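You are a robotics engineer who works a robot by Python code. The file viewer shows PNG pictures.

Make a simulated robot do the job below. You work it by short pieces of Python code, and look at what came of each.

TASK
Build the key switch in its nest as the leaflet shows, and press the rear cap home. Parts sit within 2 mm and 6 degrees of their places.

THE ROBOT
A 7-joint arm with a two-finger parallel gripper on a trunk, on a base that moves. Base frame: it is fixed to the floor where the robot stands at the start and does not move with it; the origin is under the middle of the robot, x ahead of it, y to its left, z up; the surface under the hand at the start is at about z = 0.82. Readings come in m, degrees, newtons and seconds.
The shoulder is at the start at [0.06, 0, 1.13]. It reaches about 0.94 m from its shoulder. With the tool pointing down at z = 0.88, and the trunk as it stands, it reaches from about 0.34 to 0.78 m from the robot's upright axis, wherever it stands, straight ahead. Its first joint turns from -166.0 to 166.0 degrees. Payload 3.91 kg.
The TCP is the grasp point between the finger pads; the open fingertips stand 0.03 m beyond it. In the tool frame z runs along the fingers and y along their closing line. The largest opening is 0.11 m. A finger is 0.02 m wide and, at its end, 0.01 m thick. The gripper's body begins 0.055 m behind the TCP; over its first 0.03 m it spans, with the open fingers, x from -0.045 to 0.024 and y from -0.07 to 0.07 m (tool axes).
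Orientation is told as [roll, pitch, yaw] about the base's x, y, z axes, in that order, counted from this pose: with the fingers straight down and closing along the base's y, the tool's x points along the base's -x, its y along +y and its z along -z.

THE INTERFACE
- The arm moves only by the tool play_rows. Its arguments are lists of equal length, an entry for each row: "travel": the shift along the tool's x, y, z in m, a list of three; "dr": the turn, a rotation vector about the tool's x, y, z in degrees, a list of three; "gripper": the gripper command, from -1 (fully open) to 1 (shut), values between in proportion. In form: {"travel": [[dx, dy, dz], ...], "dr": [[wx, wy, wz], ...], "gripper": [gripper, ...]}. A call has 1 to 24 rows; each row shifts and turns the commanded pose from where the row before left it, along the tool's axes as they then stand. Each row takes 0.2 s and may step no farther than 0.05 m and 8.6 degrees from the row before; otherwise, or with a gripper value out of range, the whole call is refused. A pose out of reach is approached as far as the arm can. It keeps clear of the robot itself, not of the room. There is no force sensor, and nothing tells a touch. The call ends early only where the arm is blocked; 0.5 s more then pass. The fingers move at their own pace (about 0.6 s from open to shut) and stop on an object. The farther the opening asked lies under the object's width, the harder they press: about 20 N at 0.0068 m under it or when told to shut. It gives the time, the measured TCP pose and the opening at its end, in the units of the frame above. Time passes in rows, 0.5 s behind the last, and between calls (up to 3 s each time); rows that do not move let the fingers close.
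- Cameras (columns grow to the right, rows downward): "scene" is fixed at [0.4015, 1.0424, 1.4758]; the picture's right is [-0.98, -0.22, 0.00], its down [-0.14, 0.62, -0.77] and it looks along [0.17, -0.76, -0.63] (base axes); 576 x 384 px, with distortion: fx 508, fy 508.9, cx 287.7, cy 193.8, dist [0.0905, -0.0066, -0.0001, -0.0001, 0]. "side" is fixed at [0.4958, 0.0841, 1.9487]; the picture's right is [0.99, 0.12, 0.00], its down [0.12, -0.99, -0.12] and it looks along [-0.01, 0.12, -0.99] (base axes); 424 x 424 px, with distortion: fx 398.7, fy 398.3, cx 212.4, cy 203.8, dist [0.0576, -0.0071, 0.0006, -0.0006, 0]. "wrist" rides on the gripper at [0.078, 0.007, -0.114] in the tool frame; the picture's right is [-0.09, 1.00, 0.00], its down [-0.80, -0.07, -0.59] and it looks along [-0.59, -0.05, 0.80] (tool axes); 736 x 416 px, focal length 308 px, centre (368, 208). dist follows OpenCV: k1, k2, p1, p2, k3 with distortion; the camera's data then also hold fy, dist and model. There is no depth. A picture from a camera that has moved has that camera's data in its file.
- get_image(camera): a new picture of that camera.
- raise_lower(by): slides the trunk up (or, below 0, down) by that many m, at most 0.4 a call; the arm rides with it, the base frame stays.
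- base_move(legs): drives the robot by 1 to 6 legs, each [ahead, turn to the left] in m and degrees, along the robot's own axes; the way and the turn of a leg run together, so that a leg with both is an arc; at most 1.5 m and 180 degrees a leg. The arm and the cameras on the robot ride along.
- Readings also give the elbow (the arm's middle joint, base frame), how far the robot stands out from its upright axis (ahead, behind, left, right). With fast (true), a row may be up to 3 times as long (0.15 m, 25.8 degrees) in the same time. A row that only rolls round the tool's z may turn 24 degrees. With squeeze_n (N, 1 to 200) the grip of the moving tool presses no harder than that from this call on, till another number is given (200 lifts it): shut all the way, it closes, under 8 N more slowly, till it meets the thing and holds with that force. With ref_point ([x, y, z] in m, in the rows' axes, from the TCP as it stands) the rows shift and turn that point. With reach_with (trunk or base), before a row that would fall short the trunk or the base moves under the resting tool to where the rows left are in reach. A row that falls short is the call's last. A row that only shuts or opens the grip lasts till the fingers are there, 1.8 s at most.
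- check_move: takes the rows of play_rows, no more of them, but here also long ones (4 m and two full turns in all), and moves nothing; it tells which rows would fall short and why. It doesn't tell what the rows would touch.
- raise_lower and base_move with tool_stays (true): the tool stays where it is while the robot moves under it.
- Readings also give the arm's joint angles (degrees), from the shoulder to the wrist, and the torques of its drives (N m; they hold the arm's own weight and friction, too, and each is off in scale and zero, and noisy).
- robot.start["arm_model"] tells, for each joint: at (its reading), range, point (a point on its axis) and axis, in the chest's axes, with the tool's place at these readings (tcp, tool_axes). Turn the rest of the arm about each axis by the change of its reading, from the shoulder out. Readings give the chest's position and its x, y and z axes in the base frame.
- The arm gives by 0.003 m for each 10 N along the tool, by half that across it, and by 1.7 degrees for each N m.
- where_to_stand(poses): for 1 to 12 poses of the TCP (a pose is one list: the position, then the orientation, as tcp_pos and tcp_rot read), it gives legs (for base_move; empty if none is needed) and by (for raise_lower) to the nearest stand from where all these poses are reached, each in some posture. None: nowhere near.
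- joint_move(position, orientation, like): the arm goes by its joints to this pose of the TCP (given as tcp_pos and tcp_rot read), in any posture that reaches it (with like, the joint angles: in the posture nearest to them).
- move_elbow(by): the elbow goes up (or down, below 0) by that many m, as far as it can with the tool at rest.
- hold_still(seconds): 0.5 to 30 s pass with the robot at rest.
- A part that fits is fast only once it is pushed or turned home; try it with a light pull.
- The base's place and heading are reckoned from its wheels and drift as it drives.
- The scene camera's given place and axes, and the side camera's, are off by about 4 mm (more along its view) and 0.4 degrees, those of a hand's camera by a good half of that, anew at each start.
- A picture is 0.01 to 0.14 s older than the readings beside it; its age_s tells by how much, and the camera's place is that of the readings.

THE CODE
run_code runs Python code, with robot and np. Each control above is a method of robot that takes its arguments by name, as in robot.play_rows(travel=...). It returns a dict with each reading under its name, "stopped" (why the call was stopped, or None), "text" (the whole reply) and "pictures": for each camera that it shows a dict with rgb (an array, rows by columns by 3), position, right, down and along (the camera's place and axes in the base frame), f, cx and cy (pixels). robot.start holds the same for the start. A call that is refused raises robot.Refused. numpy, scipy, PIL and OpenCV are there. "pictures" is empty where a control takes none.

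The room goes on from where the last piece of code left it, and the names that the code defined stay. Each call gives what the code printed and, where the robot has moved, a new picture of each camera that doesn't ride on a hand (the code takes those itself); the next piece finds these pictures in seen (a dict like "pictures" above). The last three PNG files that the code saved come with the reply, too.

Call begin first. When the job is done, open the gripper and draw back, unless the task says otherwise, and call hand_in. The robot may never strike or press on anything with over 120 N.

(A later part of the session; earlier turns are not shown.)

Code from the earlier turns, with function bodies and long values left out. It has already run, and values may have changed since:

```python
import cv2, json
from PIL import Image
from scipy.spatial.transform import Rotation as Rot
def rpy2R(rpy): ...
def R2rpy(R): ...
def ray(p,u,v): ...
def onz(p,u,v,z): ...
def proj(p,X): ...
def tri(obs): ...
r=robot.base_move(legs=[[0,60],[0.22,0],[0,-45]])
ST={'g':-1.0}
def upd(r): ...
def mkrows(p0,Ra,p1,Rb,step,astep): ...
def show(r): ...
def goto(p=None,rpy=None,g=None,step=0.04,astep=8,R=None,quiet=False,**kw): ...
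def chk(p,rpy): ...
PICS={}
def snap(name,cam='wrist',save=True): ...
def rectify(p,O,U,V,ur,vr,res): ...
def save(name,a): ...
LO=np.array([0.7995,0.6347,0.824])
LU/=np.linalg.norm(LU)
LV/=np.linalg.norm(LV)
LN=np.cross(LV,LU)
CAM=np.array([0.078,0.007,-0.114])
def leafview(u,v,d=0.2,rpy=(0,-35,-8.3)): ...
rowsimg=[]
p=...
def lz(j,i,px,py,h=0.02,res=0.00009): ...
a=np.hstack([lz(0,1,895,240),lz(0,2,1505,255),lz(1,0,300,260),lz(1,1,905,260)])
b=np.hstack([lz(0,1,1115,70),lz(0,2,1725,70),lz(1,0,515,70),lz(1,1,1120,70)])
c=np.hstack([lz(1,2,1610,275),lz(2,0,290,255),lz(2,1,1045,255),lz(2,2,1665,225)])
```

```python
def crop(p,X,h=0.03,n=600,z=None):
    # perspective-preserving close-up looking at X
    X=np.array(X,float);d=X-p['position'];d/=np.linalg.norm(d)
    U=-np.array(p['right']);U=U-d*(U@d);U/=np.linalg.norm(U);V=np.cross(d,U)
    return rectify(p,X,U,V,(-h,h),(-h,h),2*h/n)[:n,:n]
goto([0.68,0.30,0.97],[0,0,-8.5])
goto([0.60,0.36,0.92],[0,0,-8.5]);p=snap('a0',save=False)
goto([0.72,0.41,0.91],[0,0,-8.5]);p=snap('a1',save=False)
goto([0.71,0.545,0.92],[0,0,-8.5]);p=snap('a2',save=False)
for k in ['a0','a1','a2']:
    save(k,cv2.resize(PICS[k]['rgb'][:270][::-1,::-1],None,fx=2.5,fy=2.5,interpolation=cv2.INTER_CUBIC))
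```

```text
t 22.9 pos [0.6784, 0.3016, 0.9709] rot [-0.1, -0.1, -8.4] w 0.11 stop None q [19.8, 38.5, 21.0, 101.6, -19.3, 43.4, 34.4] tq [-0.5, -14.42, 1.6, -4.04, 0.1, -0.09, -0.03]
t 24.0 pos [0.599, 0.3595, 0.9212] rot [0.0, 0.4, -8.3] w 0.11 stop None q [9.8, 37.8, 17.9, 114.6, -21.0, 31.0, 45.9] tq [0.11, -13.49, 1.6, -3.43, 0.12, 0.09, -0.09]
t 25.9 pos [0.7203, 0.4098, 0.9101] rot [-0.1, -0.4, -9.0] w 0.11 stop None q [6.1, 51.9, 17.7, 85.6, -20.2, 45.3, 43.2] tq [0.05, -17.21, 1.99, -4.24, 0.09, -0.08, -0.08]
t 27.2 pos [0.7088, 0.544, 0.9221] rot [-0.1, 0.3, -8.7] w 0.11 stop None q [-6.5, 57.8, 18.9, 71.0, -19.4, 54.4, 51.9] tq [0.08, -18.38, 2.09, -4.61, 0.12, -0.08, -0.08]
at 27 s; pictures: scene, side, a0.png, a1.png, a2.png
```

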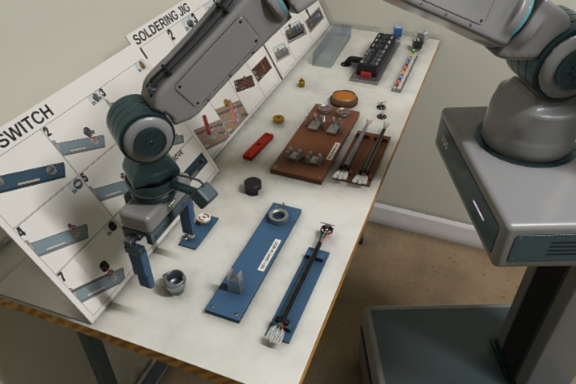

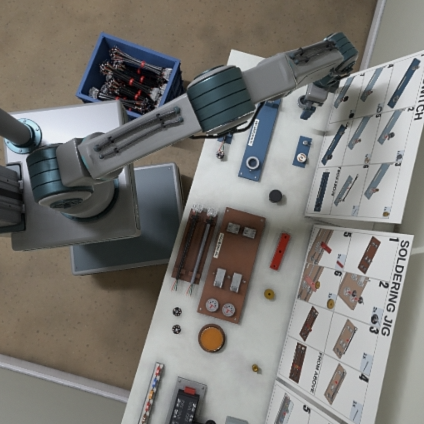

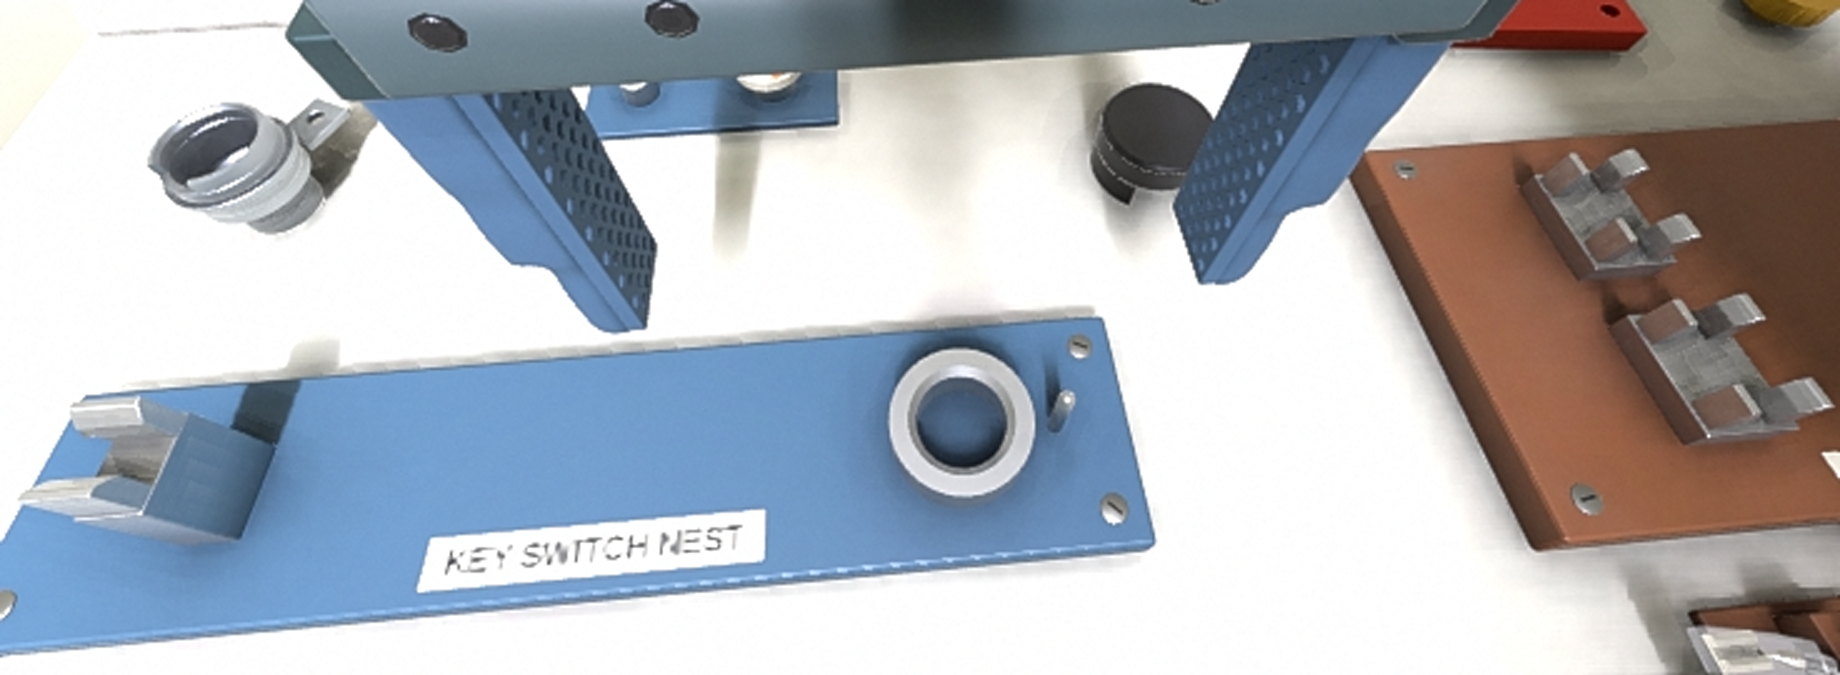

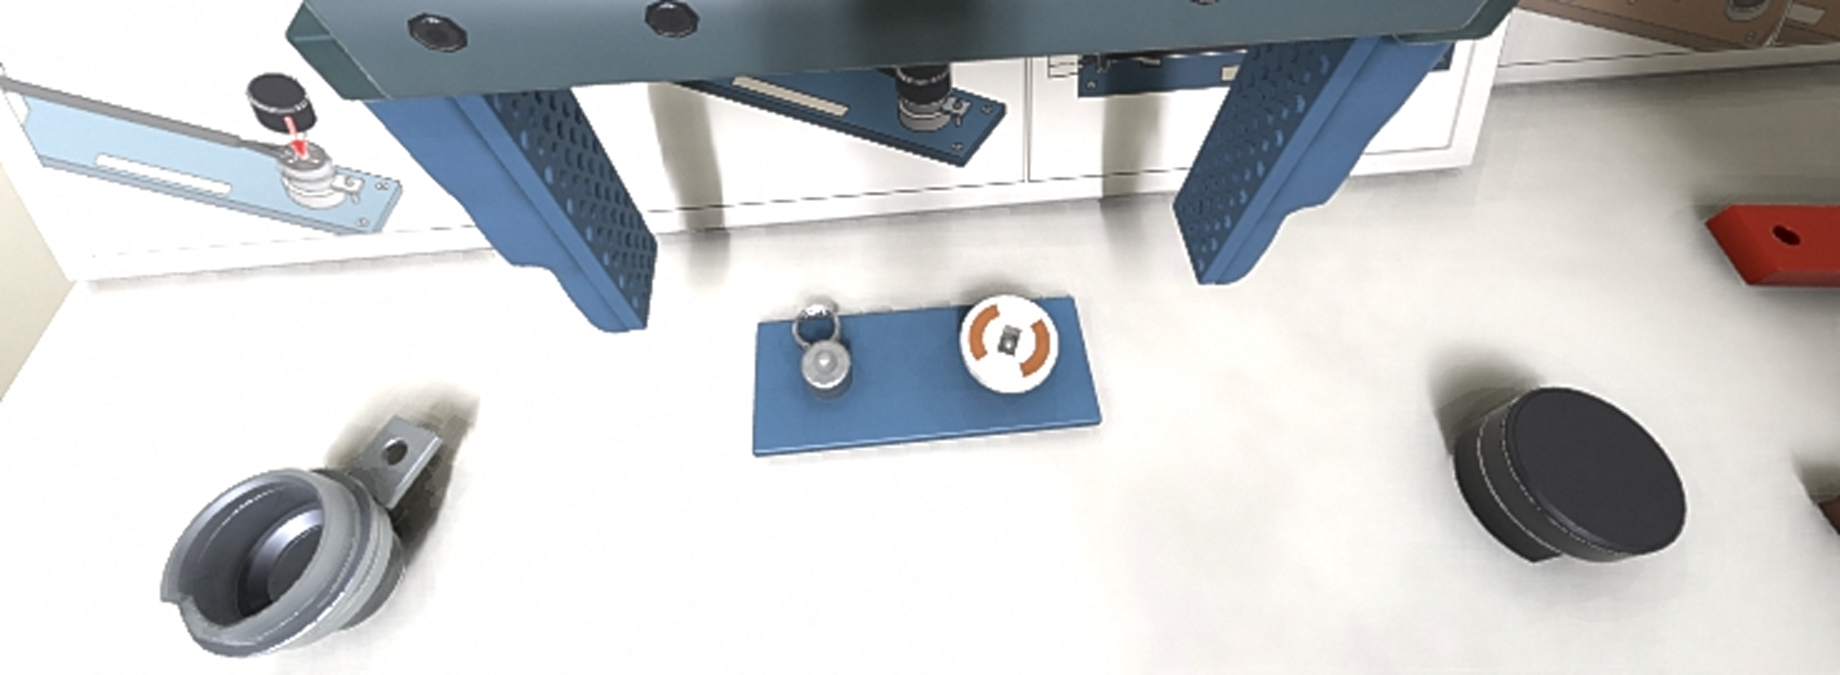

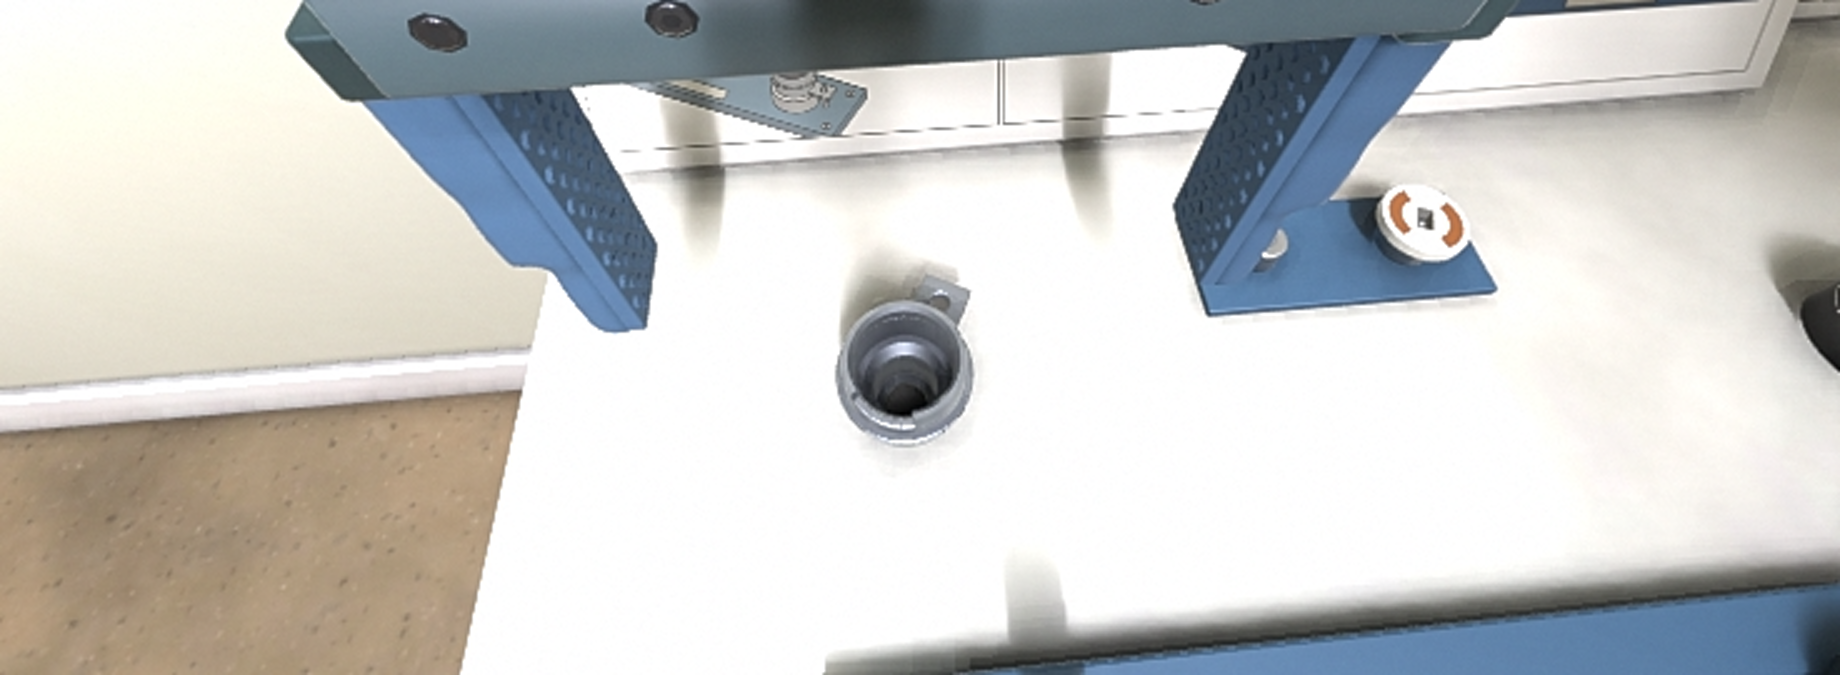

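```python
goto([0.722,0.43,0.885],[0,0,-8.5]);p=snap('b0',save=False)
goto([0.71,0.44,0.90],[0,0,-70]);p=snap('b1',save=False)
goto([0.70,0.42,0.90],[0,0,60]);p=snap('b2',save=False)
goto([0.72,0.43,0.90],[0,-25,-8.5]);p=snap('b3',save=False)
a=np.hstack([crop(PICS[k],[0.72,0.432,0.832],0.025,450) for k in ['b0','b1','b2','b3']])
b=np.hstack([crop(PICS[k],[0.711,0.385,0.836],0.025,450) for k in ['b0','b1','b2','b3']])
save('z',np.vstack([a,b]))
```

```text
t 28.5 pos [0.7236, 0.4305, 0.8834] rot [0.4, -0.2, -8.1] w 0.11 stop None q [3.7, 56.1, 17.1, 82.2, -20.2, 44.4, 43.6] tq [-0.65, -17.25, 1.47, -4.44, -0.01, 0.08, 0.0]
t 30.7 pos [0.7121, 0.4391, 0.9009] rot [-0.2, 0.0, -69.9] w 0.11 stop None q [-6.4, 52.0, 3.2, 84.4, -3.6, 43.9, 95.6] tq [-1.06, -16.96, 0.07, -4.46, 0.09, 0.0, 0.01]
t 34.6 pos [0.6982, 0.4222, 0.897] rot [0.0, 0.3, 60.0] w 0.11 stop None q [14.3, 55.3, 32.7, 89.1, -37.6, 47.3, -11.6] tq [-1.13, -16.08, 3.71, -3.9, 0.13, 0.03, 0.0]
t 37.1 pos [0.722, 0.4295, 0.902] rot [0.5, -25.2, -8.8] w 0.11 stop None q [-19.0, 47.3, -9.8, 100.9, -32.7, 13.6, 67.8] tq [-1.05, -15.92, -1.76, -3.73, -0.12, -0.3, -0.06]
at 37 s; pictures: scene, side, z.png
```

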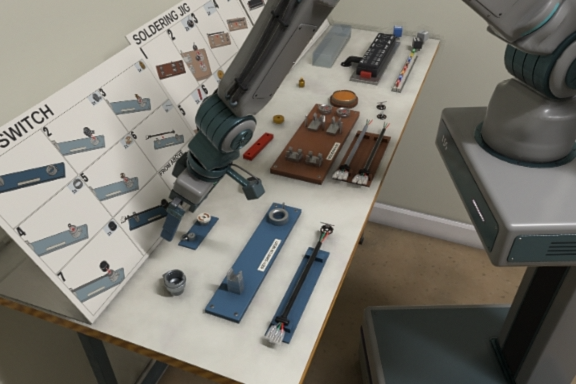

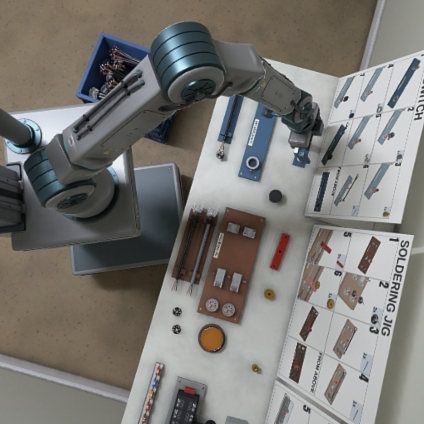

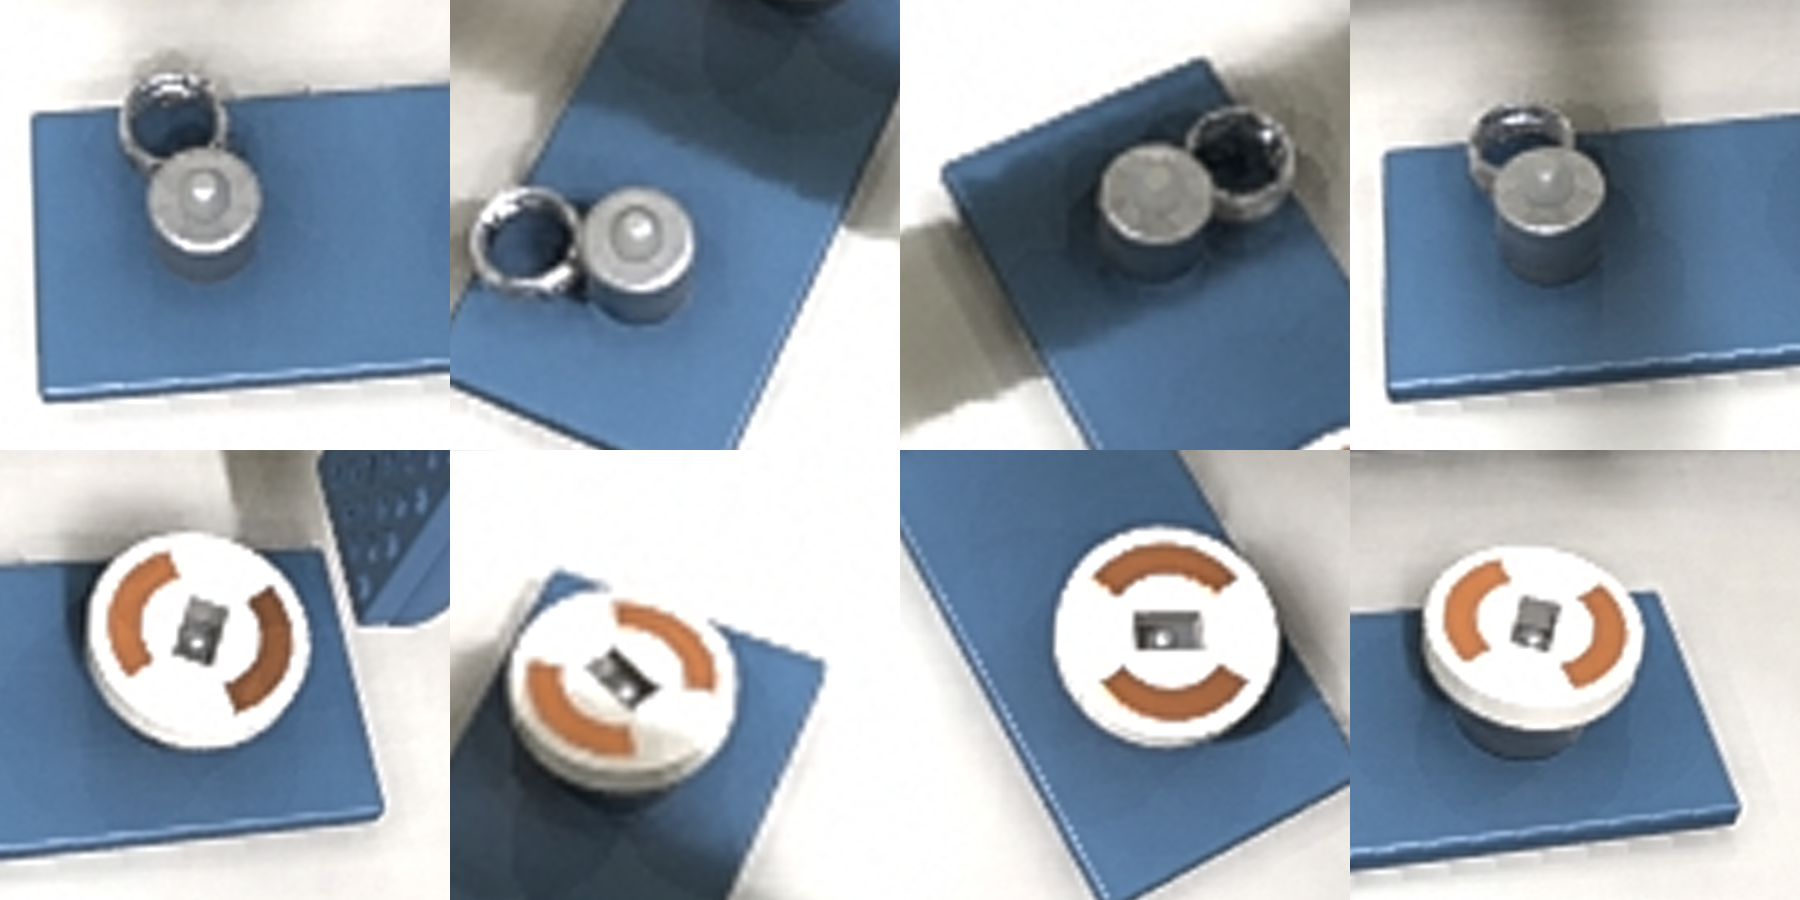

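```python
goto([0.66,0.265,0.91],[0,-35,-8.5]);p=snap('c0',save=False)
goto([0.655,0.26,0.90],[0,-35,-60]);p=snap('c1',save=False)
goto([0.65,0.265,0.90],[0,0,-30]);p=snap('c2',save=False)
goto([0.50,0.37,0.93],[0,0,-8.5]);
goto([0.49,0.37,0.89],[0,0,-8.5]);p=snap('d0',save=False)
goto([0.51,0.48,0.93],[0,0,-8.5]);p=snap('d1',save=False)
goto([0.53,0.60,0.92],[0,0,-8.5]);p=snap('d2',save=False)
a=np.hstack([crop(PICS[k],[0.649,0.267,0.836],0.03,600) for k in ['c0','c1','c2']])
b=np.hstack([crop(PICS['d0'],[0.483,0.375,0.836],0.03,600),crop(PICS['d2'],[0.52,0.59,0.836],0.04,600),crop(PICS['d2'],[0.6,0.535,0.85],0.04,600)])
save('z',np.vstack([a,b]))
save('d1',cv2.resize(PICS['d1']['rgb'][:270][::-1,::-1],None,fx=2.5,fy=2.5,interpolation=cv2.INTER_CUBIC))
```

```text
t 38.6 pos [0.6581, 0.2637, 0.9096] rot [-0.4, -34.7, -8.0] w 0.11 stop None q [-32.9, 47.3, -42.8, 128.6, -32.8, -22.4, 66.5] tq [-1.09, -11.85, -4.81, -1.75, 0.32, -0.22, -0.1]
t 40.4 pos [0.6566, 0.2615, 0.9002] rot [0.2, -34.9, -60.5] w 0.11 stop None q [-39.1, 54.1, -43.2, 114.2, -3.7, 17.9, 89.8] tq [-0.07, -13.39, -5.88, -2.27, -0.15, 0.02, -0.04]
t 42.1 pos [0.6492, 0.2648, 0.8994] rot [-0.2, -0.4, -29.7] w 0.11 stop None q [10.8, 41.2, 3.8, 109.4, -5.8, 29.4, 41.6] tq [0.01, -14.01, 0.09, -3.5, 0.1, 0.03, -0.07]
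t 44.1 pos [0.4995, 0.3697, 0.9303] rot [0.4, 0.1, -8.7] w 0.11 stop None q [-4.2, 27.7, 7.9, 131.6, -9.2, 21.0, 43.3] tq [-0.63, -10.54, 0.04, -2.79, 0.06, 0.05, -0.03]
t 45.0 pos [0.4906, 0.371, 0.8903] rot [-0.1, -0.2, -8.6] w 0.11 stop None q [-8.1, 33.6, 4.5, 132.7, -10.8, 14.1, 45.8] tq [-0.08, -11.75, 0.28, -1.83, 0.05, 0.08, -0.09]
t 46.1 pos [0.5106, 0.4784, 0.9297] rot [-0.2, -0.2, -8.7] w 0.11 stop None q [-17.2, 33.3, 7.8, 118.9, -9.5, 28.4, 55.6] tq [-0.39, -12.53, 0.68, -3.06, 0.14, -0.07, -0.07]
t 47.5 pos [0.5276, 0.6014, 0.9208] rot [-0.1, 0.7, -8.2] w 0.11 stop None q [-26.8, 43.9, 7.9, 98.4, -7.8, 38.7, 61.8] tq [-0.01, -15.59, 0.65, -3.87, 0.05, -0.08, -0.07]
at 48 s; pictures: scene, side, z.png, d1.png
```

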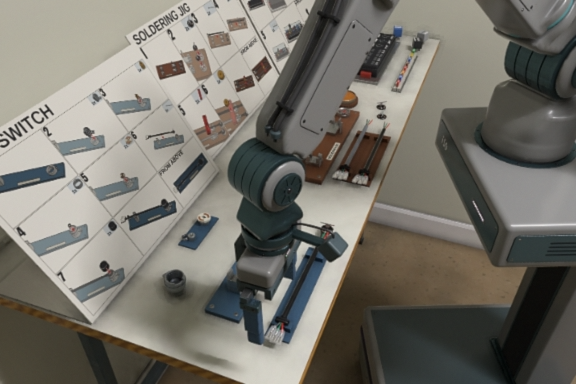

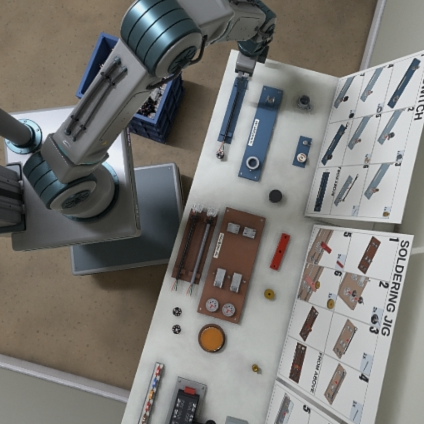

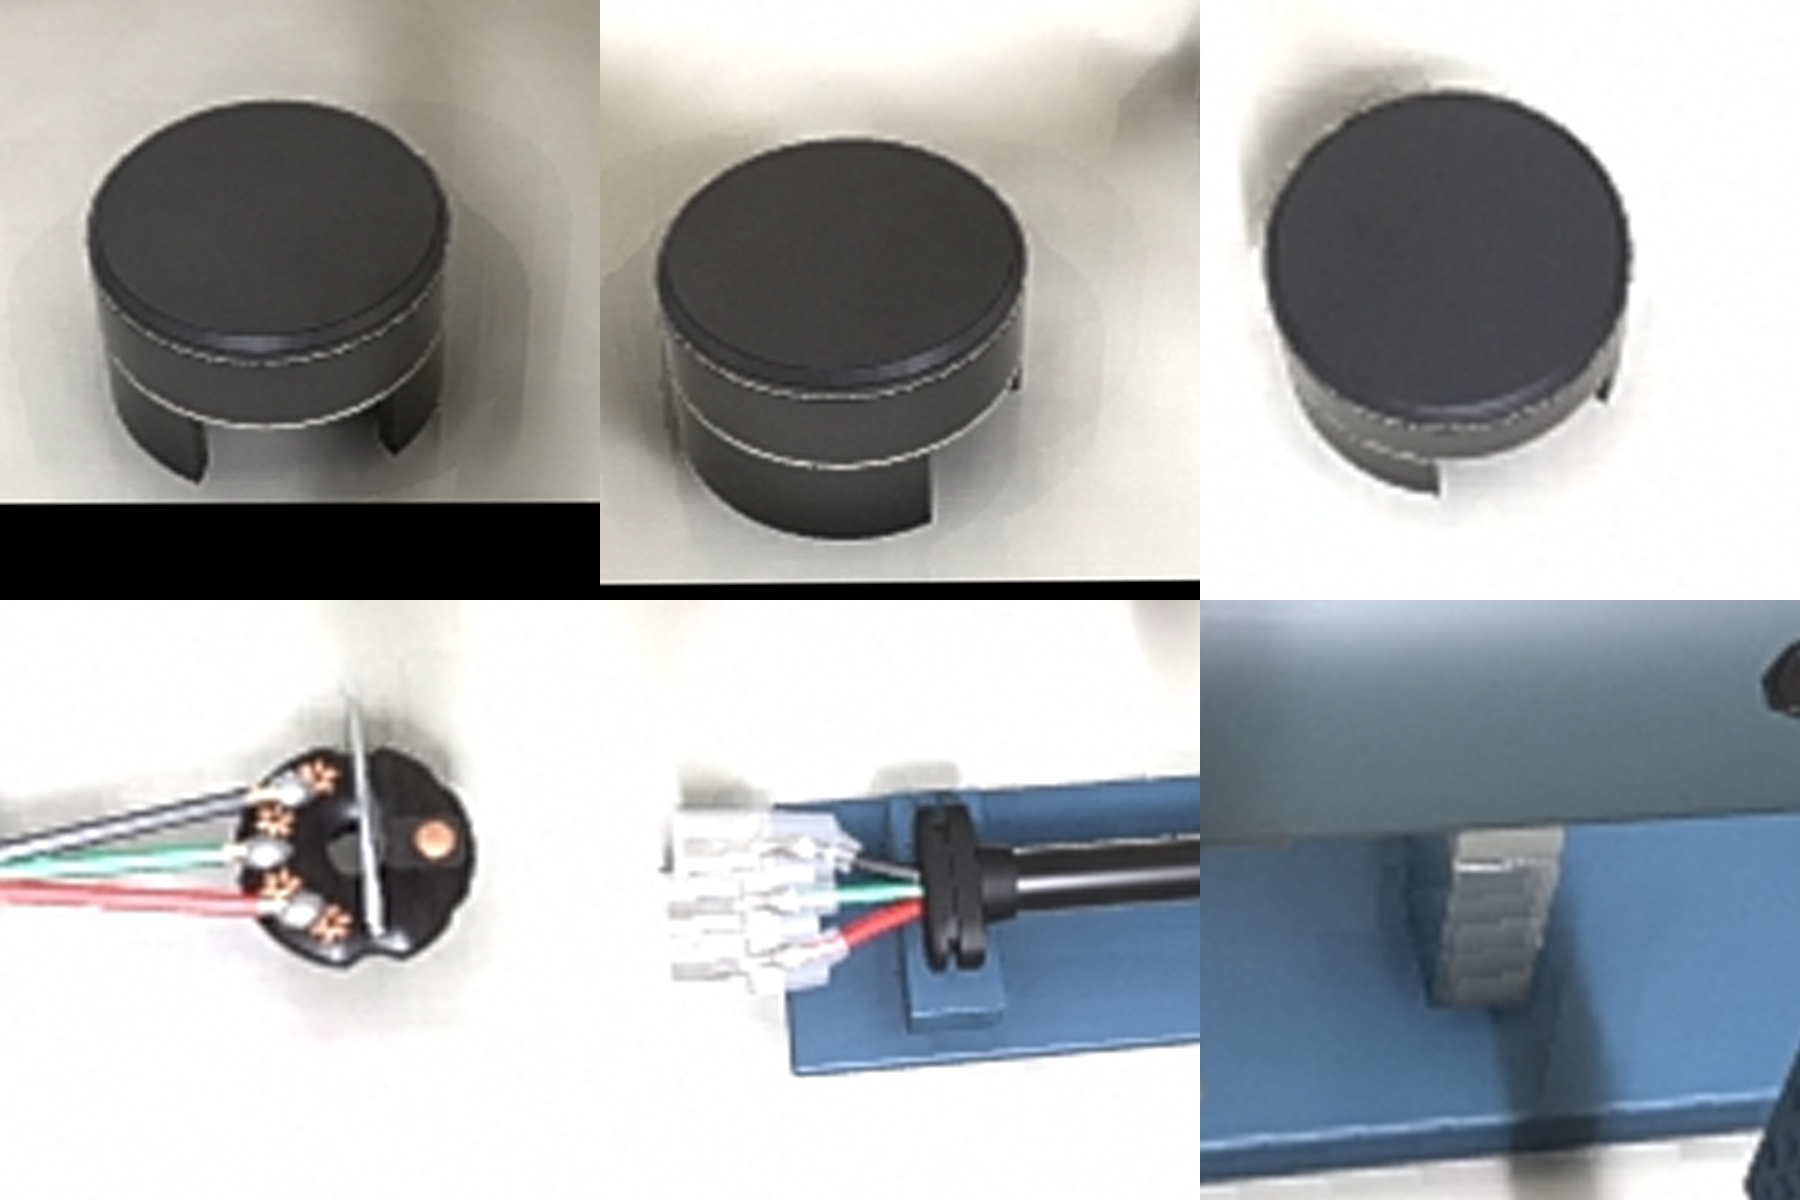

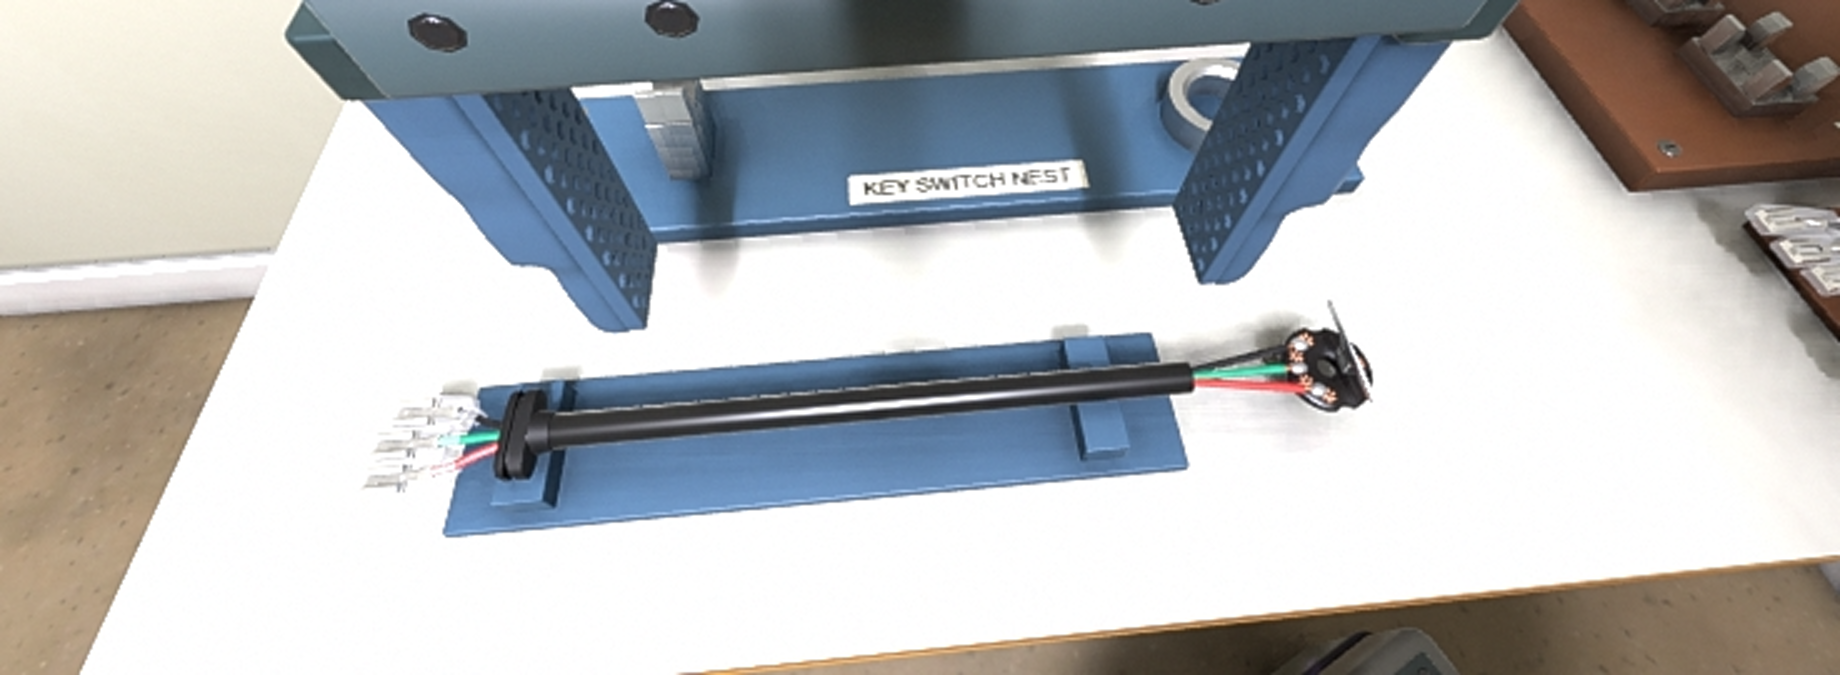

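```python
goto([0.585,0.355,0.93],[0,0,-8.5])
for i in range(3):
    r=robot.play_rows(travel=[[0,0,0]],dr=[[0,0,0]],gripper=[-1]);upd(r);show(r)
for d in [[.001,0,0]]*4+[[-.001,0,0]]*4+[[0,.001,0]]*4+[[0,-.001,0]]*4+[[0,0,.001]]*3+[[0,0,-.001]]*3:
    r=robot.play_rows(travel=[d],dr=[[0,0,0]],gripper=[-1]);upd(r);print(d,r['tcp_pos'],r['tcp_rot'],r['chest position'])
print(r['text'])
```

```text
t 49.4 pos [0.5837, 0.3536, 0.93] rot [0.4, -0.2, -8.4] w 0.11 stop None q [3.4, 34.1, 9.6, 118.3, -11.1, 28.2, 37.5] tq [-0.71, -12.51, 0.77, -3.16, 0.11, 0.04, -0.01]
t 49.6 pos [0.5838, 0.3536, 0.9301] rot [0.3, -0.2, -8.4] w 0.11 stop None q [3.3, 34.1, 9.6, 118.2, -11.1, 28.3, 37.6] tq [-1.2, -12.71, 0.41, -3.48, 0.06, 0.07, 0.0]
t 49.9 pos [0.5838, 0.354, 0.9301] rot [0.3, -0.2, -8.4] w 0.11 stop None q [3.3, 34.1, 9.5, 118.2, -11.1, 28.3, 37.7] tq [-0.86, -12.85, 0.44, -3.31, 0.06, 0.03, -0.02]
t 50.4 pos [0.5844, 0.3538, 0.9292] rot [0.3, -0.2, -8.4] w 0.11 stop None q [3.4, 34.1, 9.5, 118.2, -11.1, 28.3, 37.5] tq [-0.24, -12.54, 0.59, -3.04, 0.07, -0.04, -0.08]
[0.001, 0, 0] [0.5836, 0.3547, 0.9294] [0.3, -0.2, -8.4] [0.1096, 0.1929, 1.13]
[0.001, 0, 0] [0.5832, 0.3551, 0.9293] [0.3, -0.2, -8.4] [0.1095, 0.1928, 1.13]
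[0.001, 0, 0] [0.5833, 0.3552, 0.9292] [0.3, -0.2, -8.4] [0.1097, 0.1928, 1.13]
[0.001, 0, 0] [0.5817, 0.3562, 0.9302] [0.3, -0.2, -8.4] [0.1097, 0.1927, 1.13]
[-0.001, 0, 0] [0.5831, 0.3555, 0.93] [0.3, -0.2, -8.4] [0.1097, 0.1928, 1.13]
[-0.001, 0, 0] [0.584, 0.3554, 0.9289] [0.3, -0.2, -8.4] [0.1097, 0.1928, 1.13]
[-0.001, 0, 0] [0.5859, 0.3558, 0.9296] [0.3, -0.2, -8.4] [0.1097, 0.1927, 1.13]
[-0.001, 0, 0] [0.5875, 0.356, 0.9298] [0.3, -0.2, -8.4] [0.1098, 0.1928, 1.13]
[0, 0.001, 0] [0.5865, 0.3564, 0.9294] [0.3, -0.2, -8.4] [0.1097, 0.1928, 1.13]
[0, 0.001, 0] [0.5862, 0.3575, 0.9277] [0.3, -0.2, -8.4] [0.1097, 0.1929, 1.13]
[0, 0.001, 0] [0.5862, 0.3573, 0.9277] [0.3, -0.2, -8.4] [0.1097, 0.1928, 1.13]
[0, 0.001, 0] [0.5865, 0.3588, 0.9301] [0.3, -0.2, -8.4] [0.1096, 0.1928, 1.13]
[0, -0.001, 0] [0.5863, 0.3587, 0.929] [0.3, -0.2, -8.4] [0.1097, 0.1928, 1.13]
[0, -0.001, 0] [0.5852, 0.3571, 0.9295] [0.3, -0.2, -8.4] [0.1096, 0.1927, 1.13]
[0, -0.001, 0] [0.5854, 0.3572, 0.9295] [0.3, -0.2, -8.4] [0.1097, 0.1928, 1.13]
[0, -0.001, 0] [0.5867, 0.3567, 0.9293] [0.3, -0.2, -8.4] [0.1097, 0.1927, 1.13]
[0, 0, 0.001] [0.586, 0.3564, 0.9291] [0.3, -0.2, -8.4] [0.1097, 0.1928, 1.13]
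[0, 0, 0.001] [0.5869, 0.3556, 0.928] [0.3, -0.2, -8.4] [0.1097, 0.1928, 1.13]
[0, 0, 0.001] [0.5858, 0.3542, 0.9258] [0.3, -0.2, -8.4] [0.1096, 0.1928, 1.13]
[0, 0, -0.001] [0.5861, 0.3554, 0.9283] [0.3, -0.2, -8.4] [0.1097, 0.1928, 1.13]
[0, 0, -0.001] [0.5854, 0.3563, 0.9283] [0.3, -0.2, -8.4] [0.1097, 0.1927, 1.13]
[0, 0, -0.001] [0.5855, 0.3552, 0.9283] [0.3, -0.2, -8.4] [0.1096, 0.1927, 1.13]
time: 61.5
tcp_pos: [0.5855, 0.3552, 0.9283]
tcp_rot: [0.3, -0.2, -8.4]
width: 0.11
joint angles: [3.2, 34.3, 9.4, 117.8, -10.9, 28.6, 37.5]
joint torques: [-0.15, -13.03, 0.82, -3.36, 0.14, 0.08, -0.08]
elbow: [0.4072, 0.2655, 1.4241]
joints allow a turn about the tool's z of: [200.0, -260.0]
trunk travel left (down, up): [-0.575, 0.035]
robot x, y, heading: [0.113, 0.189, 14.8]
stands out: [0.556, 0.252, 0.258, 0.258]
chest position: [0.1096, 0.1927, 1.13]
chest axes: [[0.9667, 0.2558, 0.0], [-0.2558, 0.9667, 0.0], [0.0, 0.0, 1.0]]
at 62 s; pictures: scene, side
```

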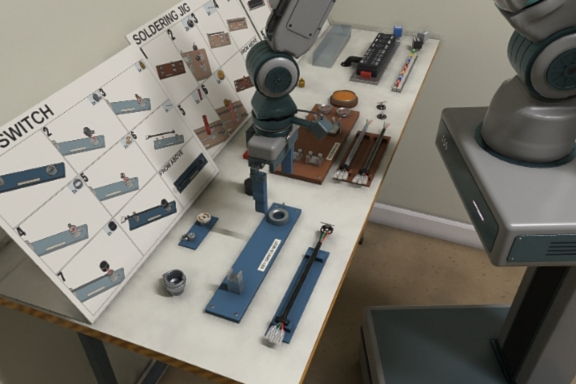

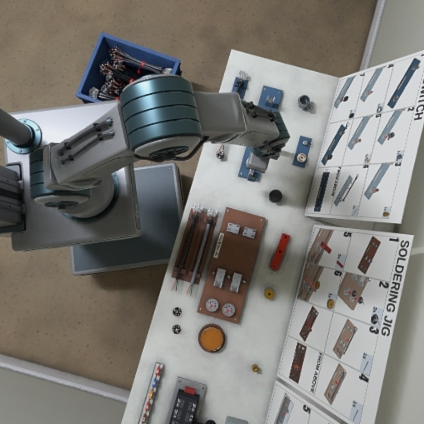

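```python
def jm(p,rpy,like=None):
    kw={} if like is None else {'like':like}
    r=robot.joint_move(position=list(map(float,p)),orientation=list(map(float,rpy)),**kw);upd(r)
    ST['cp']=np.array(p,float);ST['cR']=rpy2R(rpy);show(r);return r
def show(r):
    e=(ST['p']-ST['cp'])*1000;er=Rot.from_matrix(ST['R']@ST['cR'].T).as_rotvec(degrees=True)
    print('t',r['time'],'pos',r['tcp_pos'],'rot',r['tcp_rot'],'err',e.round(1),er.round(2),'w',r['width'],'stop',r['stopped'],'q',r['joint angles'],'tq',r['joint torques'])
def goto(p=None,rpy=None,g=None,step=0.04,astep=8,R=None,quiet=False,pad=0,**kw):
    p1=ST['cp'] if p is None else np.array(p,float)
    Rb=R if R is not None else (ST['cR'] if rpy is None else rpy2R(rpy))
    if g is not None: ST['g']=g
    T,D=mkrows(ST['cp'],ST['cR'],p1,Rb,step,astep)
    T+=[[0,0,0]]*pad;D+=[[0,0,0]]*pad
    for i in range(0,len(T),24):
        r=robot.play_rows(travel=T[i:i+24],dr=D[i:i+24],gripper=[ST['g']]*len(T[i:i+24]),**kw)
        upd(r)
        if r['stopped']:
            print('STOPPED',r['text']);ST['cp']=ST['p'].copy();ST['cR']=ST['R'].copy();raise RuntimeError('stopped')
    ST['cp']=p1.copy();ST['cR']=Rb.copy()
    if not quiet: show(r)
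    return r
def chk(p,rpy):
    T,D=mkrows(ST['cp'],ST['cR'],np.array(p,float),rpy2R(rpy),1,400)
    print(robot.check_move(travel=T,dr=D,gripper=[ST['g']]*len(T))['text'])
def snap(name,cam='wrist',save=False):
    r=robot.get_image(camera=cam);p=r['pictures'][cam];p['tcp']=ST['p'].copy();p['R']=ST['R'].copy();p['w']=ST['w'];p['cp']=ST['cp'].copy();p['cR']=ST['cR'].copy();p['q']=ST['r']['joint angles'];PICS[name]=p
    if save: Image.fromarray(p['rgb']).save(name+'.png')
    return p
jm([0.585,0.355,0.94],[0,0,-8.5],like=ST['r']['joint angles'])
def tilt(yaw,pitch=0,roll=0): return Rot.from_euler('z',yaw,degrees=True).as_matrix()@rpy2R([roll,pitch,0])
views=[([0.59,0.35,0.89],-8.5,0,0),([0.59,0.42,0.93],-8.5,0,0),([0.58,0.34,0.90],-55,0,0),([0.575,0.335,0.90],-100,0,0),([0.575,0.335,0.91],-100,-20,0),([0.58,0.35,0.92],-8.5,20,0),([0.60,0.34,0.91],-8.5,-20,0),([0.59,0.35,0.91],-8.5,0,20),([0.58,0.36,0.90],35,0,0),([0.575,0.36,0.90],80,0,0),([0.58,0.42,0.95],80,0,0),([0.565,0.355,0.90],125,0,0),([0.56,0.35,0.90],171,0,0),([0.57,0.43,0.94],171,0,0),([0.575,0.36,0.90],80,0,0),([0.59,0.35,0.89],-8.5,0,0)]
for i,(pp,y,pi,ro) in enumerate(views):
    goto(pp,R=tilt(y,pi,ro),pad=2);snap(f'k{i}')
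save('z',np.vstack([np.hstack([PICS[f'k{4*j+i}']['rgb'][:260,130:600] for i in range(4)]) for j in range(4)]))
```

```text
t 62.3 pos [0.5857, 0.3545, 0.9398] rot [0.3, -0.2, -8.4] err [ 0.7 -0.5 -0.2] [ 0.27 -0.24  0.1 ] w 0.11 stop None q [3.5, 32.9, 9.8, 117.9, -10.5, 29.8, 37.2] tq [-0.54, -12.87, 0.62, -3.51, 0.09, 0.09, -0.06]
t 63.4 pos [0.589, 0.3518, 0.8883] rot [0.3, -0.2, -8.5] err [-1.   1.8 -1.7] [ 0.27 -0.24  0.  ] w 0.11 stop None q [2.2, 39.7, 7.6, 117.2, -11.8, 23.7, 37.7] tq [-0.5, -13.36, 0.47, -2.94, 0.07, 0.09, -0.09]
t 64.7 pos [0.5895, 0.4221, 0.9285] rot [0.3, -0.2, -8.4] err [-0.5  2.1 -1.5] [ 0.27 -0.24  0.1 ] w 0.11 stop None q [-5.4, 36.9, 8.4, 111.8, -9.4, 31.7, 43.4] tq [0.26, -13.33, 0.75, -3.8, 0.12, 0.05, -0.07]
t 66.5 pos [0.5811, 0.3397, 0.8985] rot [0.3, 0.1, -55.0] err [ 1.1 -0.3 -1.5] [ 0.25 -0.19 -0.  ] w 0.11 stop None q [-5.4, 37.1, -3.0, 119.7, 4.9, 23.1, 68.2] tq [-0.98, -13.26, -0.65, -3.1, 0.0, 0.09, -0.08]
t 68.2 pos [0.5759, 0.3345, 0.9001] rot [0.1, 0.2, -100.1] err [ 0.9 -0.5  0.1] [ 0.18 -0.13 -0.1 ] w 0.11 stop None q [-14.1, 37.3, -13.9, 120.7, 21.3, 24.2, 98.3] tq [-0.64, -13.11, -1.3, -2.75, -0.01, -0.08, -0.08]
t 69.4 pos [0.5759, 0.3344, 0.9103] rot [0.0, -20.1, -100.2] err [ 0.9 -0.6  0.3] [-0.1   0.02 -0.2 ] w 0.11 stop None q [-35.5, 44.9, -32.0, 113.3, 8.9, 38.7, 116.8] tq [-0.01, -13.66, -3.78, -2.55, -0.18, 0.08, -0.08]
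t 72.5 pos [0.581, 0.3504, 0.9204] rot [0.1, 19.8, -8.3] err [1.  0.4 0.4] [ 0.06 -0.21  0.17] w 0.11 stop None q [7.7, 42.1, 10.8, 106.2, 1.5, 50.3, 23.6] tq [-0.92, -14.05, 0.78, -3.08, 0.24, 0.33, 0.0]
t 74.4 pos [0.5998, 0.3407, 0.9095] rot [0.0, -20.1, -8.4] err [-0.2  0.7 -0.5] [-0.01 -0.1   0.1 ] w 0.11 stop None q [-22.3, 35.5, -18.0, 127.8, -11.6, 0.9, 43.9] tq [-0.7, -11.77, -1.97, -2.69, 0.07, -0.23, -0.07]
t 75.9 pos [0.5902, 0.35, 0.91] rot [20.0, 0.0, -8.3] err [0.2 0.  0. ] [ 0.  -0.   0.2] w 0.11 stop None q [32.9, 41.6, 34.0, 122.4, -9.6, 15.7, 24.9] tq [-0.12, -12.04, 3.48, -2.59, 0.17, -0.14, -0.09]
t 77.8 pos [0.5816, 0.3594, 0.8987] rot [0.1, 0.1, 35.1] err [ 1.6 -0.6 -1.3] [0.02 0.14 0.1 ] w 0.11 stop None q [13.3, 39.9, 22.9, 118.1, -31.8, 28.1, 13.1] tq [-0.11, -13.4, 1.72, -2.61, 0.1, -0.07, -0.02]
t 79.6 pos [0.5749, 0.3599, 0.9] rot [0.0, 0.2, 80.1] err [-0.1 -0.1  0. ] [-0.2   0.03  0.1 ] w 0.11 stop None q [20.6, 42.0, 32.4, 119.1, -43.9, 31.4, -21.2] tq [-0.03, -12.48, 3.08, -2.8, -0.04, 0.11, -0.08]
t 80.7 pos [0.5779, 0.4217, 0.9494] rot [0.0, 0.2, 80.2] err [-2.1  1.7 -0.6] [-0.2   0.03  0.2 ] w 0.11 stop None q [16.8, 39.3, 37.7, 113.6, -37.3, 39.9, -20.7] tq [0.02, -12.96, 2.98, -3.06, -0.04, -0.08, -0.05]
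t 82.6 pos [0.5666, 0.3553, 0.9002] rot [0.0, 0.1, 125.3] err [1.6 0.3 0.2] [-0.08 -0.06  0.3 ] w 0.11 stop None q [28.4, 44.9, 41.8, 121.2, -54.9, 35.2, -57.2] tq [-0.59, -12.68, 3.79, -2.34, 0.11, 0.04, -0.01]
t 84.2 pos [0.5605, 0.3503, 0.9005] rot [0.1, 0.1, 171.1] err [0.5 0.3 0.5] [-0.11 -0.08  0.1 ] w 0.11 stop None q [35.3, 49.2, 50.3, 122.6, -64.0, 40.6, -96.3] tq [-1.05, -12.67, 4.9, -1.85, 0.13, -0.1, -0.02]
t 85.4 pos [0.5697, 0.4316, 0.9401] rot [0.1, 0.1, 170.8] err [-0.3  1.6  0.1] [-0.11 -0.08 -0.2 ] w 0.11 stop None q [27.0, 49.1, 54.7, 114.3, -56.2, 48.2, -95.6] tq [-0.25, -12.53, 5.37, -2.54, -0.04, -0.12, -0.07]
t 88.3 pos [0.5747, 0.3613, 0.9004] rot [0.0, -0.2, 80.1] err [-0.3  1.3  0.4] [ 0.2  -0.03  0.1 ] w 0.11 stop None q [19.7, 41.5, 31.2, 119.3, -42.3, 30.5, -22.5] tq [-0.74, -12.3, 2.37, -2.82, 0.12, -0.06, -0.02]
t 91.2 pos [0.5912, 0.3504, 0.8912] rot [0.1, 0.0, -8.5] err [1.2 0.4 1.2] [ 0.1  -0.01  0.  ] w 0.11 stop None q [4.4, 39.6, 10.0, 116.9, -15.1, 24.7, 40.5] tq [-0.06, -13.76, 1.02, -2.83, -0.02, -0.01, -0.08]
at 91 s; pictures: scene, side, z.png
```

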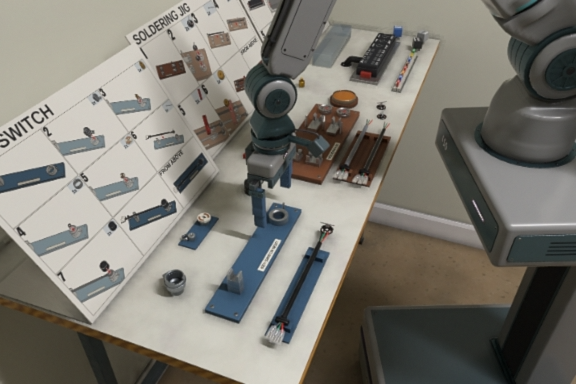

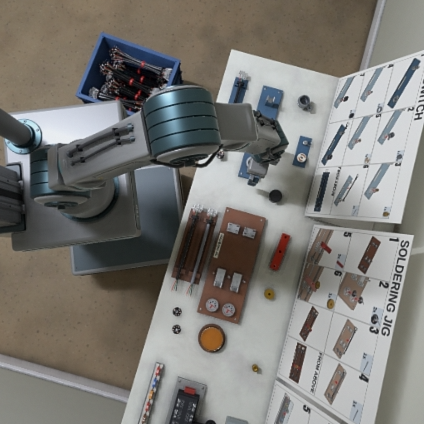

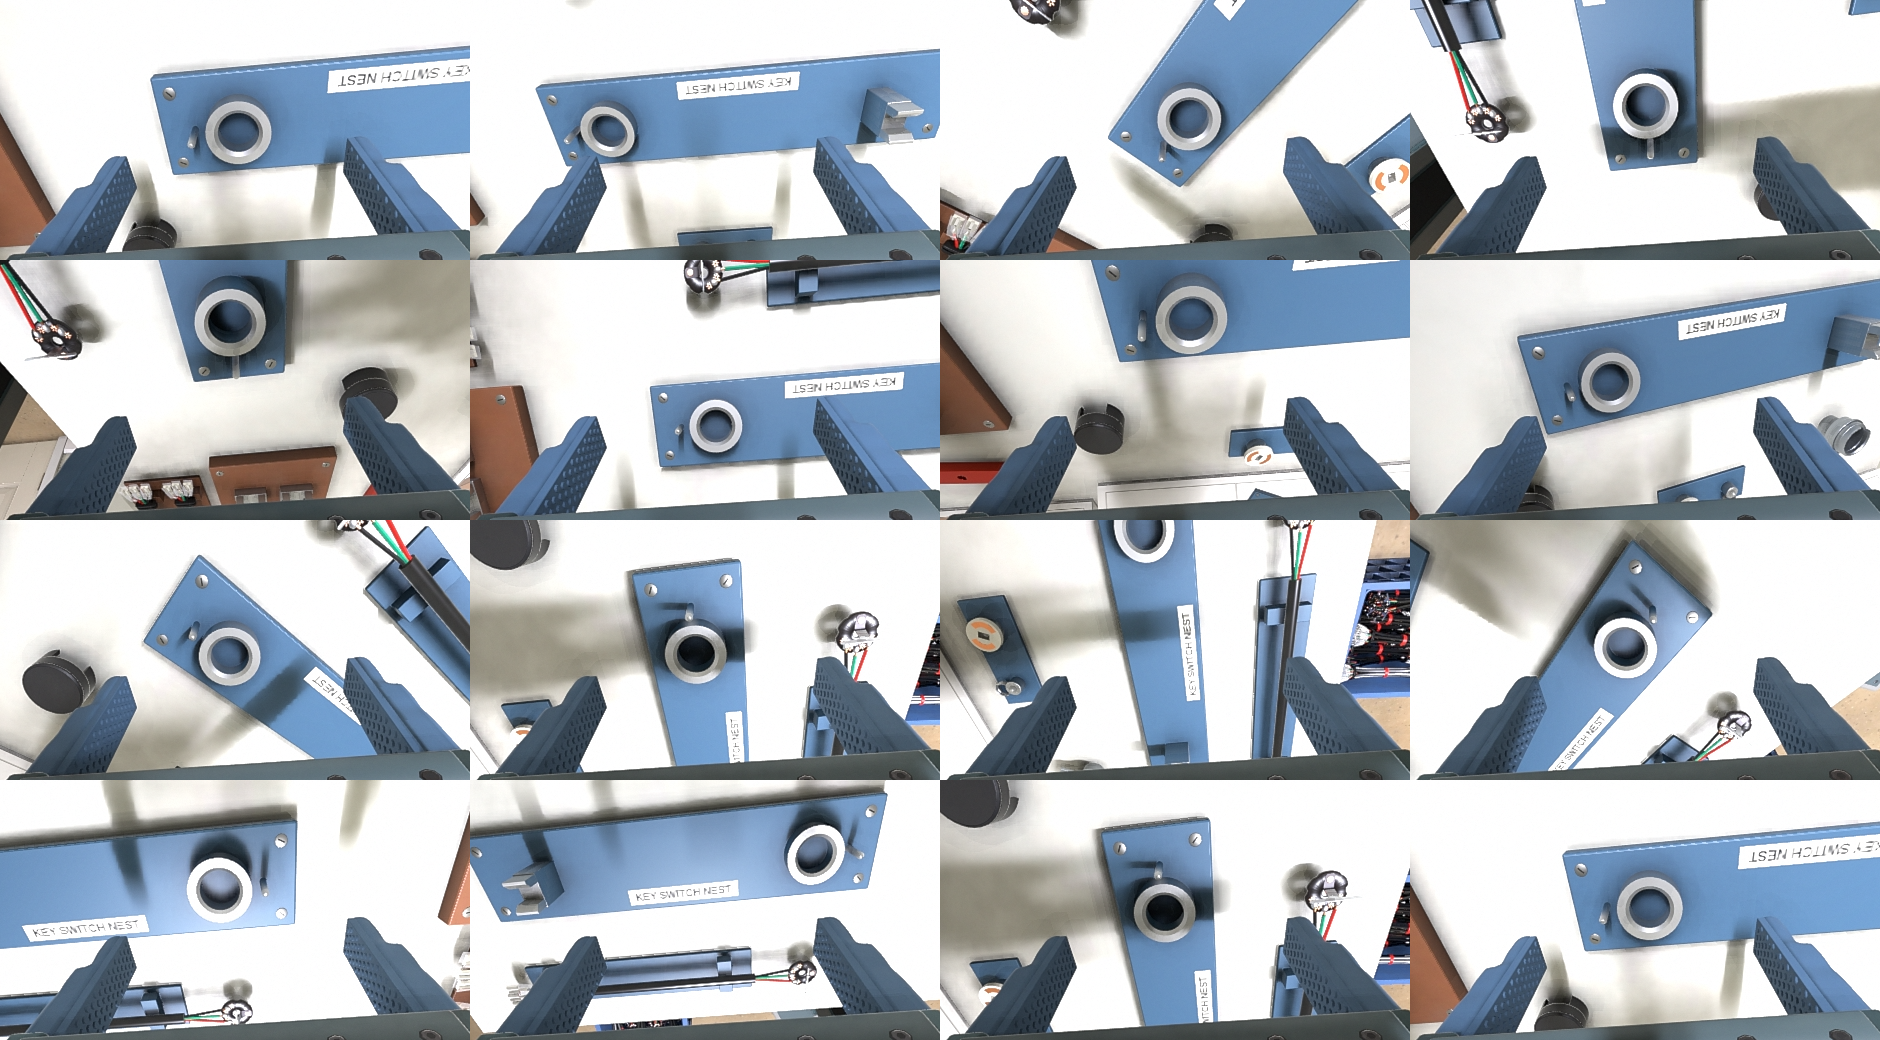

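```python
def top(p,c,z,h=0.04,n=600,yaw=0):
    # plan view: up = +x (turned by yaw), left = +y
    a=np.radians(yaw);ex=np.array([np.cos(a),np.sin(a),0]);ey=np.array([-np.sin(a),np.cos(a),0])
    return rectify(p,[c[0],c[1],z],-ey,-ex,(-h,h),(-h,h),2*h/n)[:n,:n].copy()
def grid(im,h,step=0.01):
    n=im.shape[0];im=im.copy()
    for k in np.arange(-int(h/step),int(h/step)+1):
        x=int(round(n/2+k*step/(2*h)*n));col=(255,0,0) if k==0 else (255,255,0)
        ov=im.copy();cv2.line(ov,(x,0),(x,n),col,1);cv2.line(ov,(0,x),(n,x),col,1);im=cv2.addWeighted(ov,0.5,im,0.5,0)
    return im
p=PICS['k0'];print({a:b for a,b in p.items() if a!='rgb'})
for k in ['k0','k3','k9','k12']:
    p=PICS[k];R=p['R'];print(R.T@(p['position']-p['tcp']),R.T@p['right'],R.T@p['down'],R.T@p['along'])
save('z',np.vstack([np.hstack([grid(top(PICS[k],[0.576,0.352],z,0.06,480),0.06) for k in ['k0','k3','k9','k12']]) for z in [0.828,0.842]]))
```

```text
{'position': array([0.5144, 0.3703, 1.0031]), 'right': array([0.2333, 0.9724, 0.0042]), 'down': array([ 0.7805, -0.1898,  0.5956]), 'along': array([ 0.5799, -0.1357, -0.8033]), 'f': 307.8, 'cx': 368.0, 'cy': 208.0, 'age_s': 0.022, 'tcp': array([0.589 , 0.3518, 0.8883]), 'R': array([[-0.989 ,  0.1478,  0.0042],
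       [ 0.1478,  0.989 ,  0.0047],
       [-0.0035,  0.0052, -1.    ]]), 'w': 0.11, 'cp': array([0.59, 0.35, 0.89]), 'cR': array([[-0.989 ,  0.1478,  0.    ],
       [ 0.1478,  0.989 ,  0.    ],
       [ 0.    ,  0.    , -1.    ]]), 'q': [2.2, 39.7, 7.6, 117.2, -11.8, 23.7, 37.7]}
[ 0.0761  0.0079 -0.115 ] [-0.087   0.9962  0.0013] [-0.8021 -0.0692 -0.5932] [-0.5908 -0.0527  0.8051]
[ 0.0774  0.0074 -0.1144] [-0.0891  0.9961  0.0021] [-0.8011 -0.0705 -0.5942] [-0.5917 -0.0547  0.8042]
[ 0.0765  0.007  -0.1143] [-0.0876  0.9961  0.0004] [-0.7999 -0.0703 -0.596 ] [-0.5937 -0.0525  0.8029]
[ 0.0783  0.0055 -0.1136] [-0.0879  0.9961  0.0011] [-0.8029 -0.0702 -0.592 ] [-0.5896 -0.0529  0.8059]
at 91 s; pictures: z.png
```

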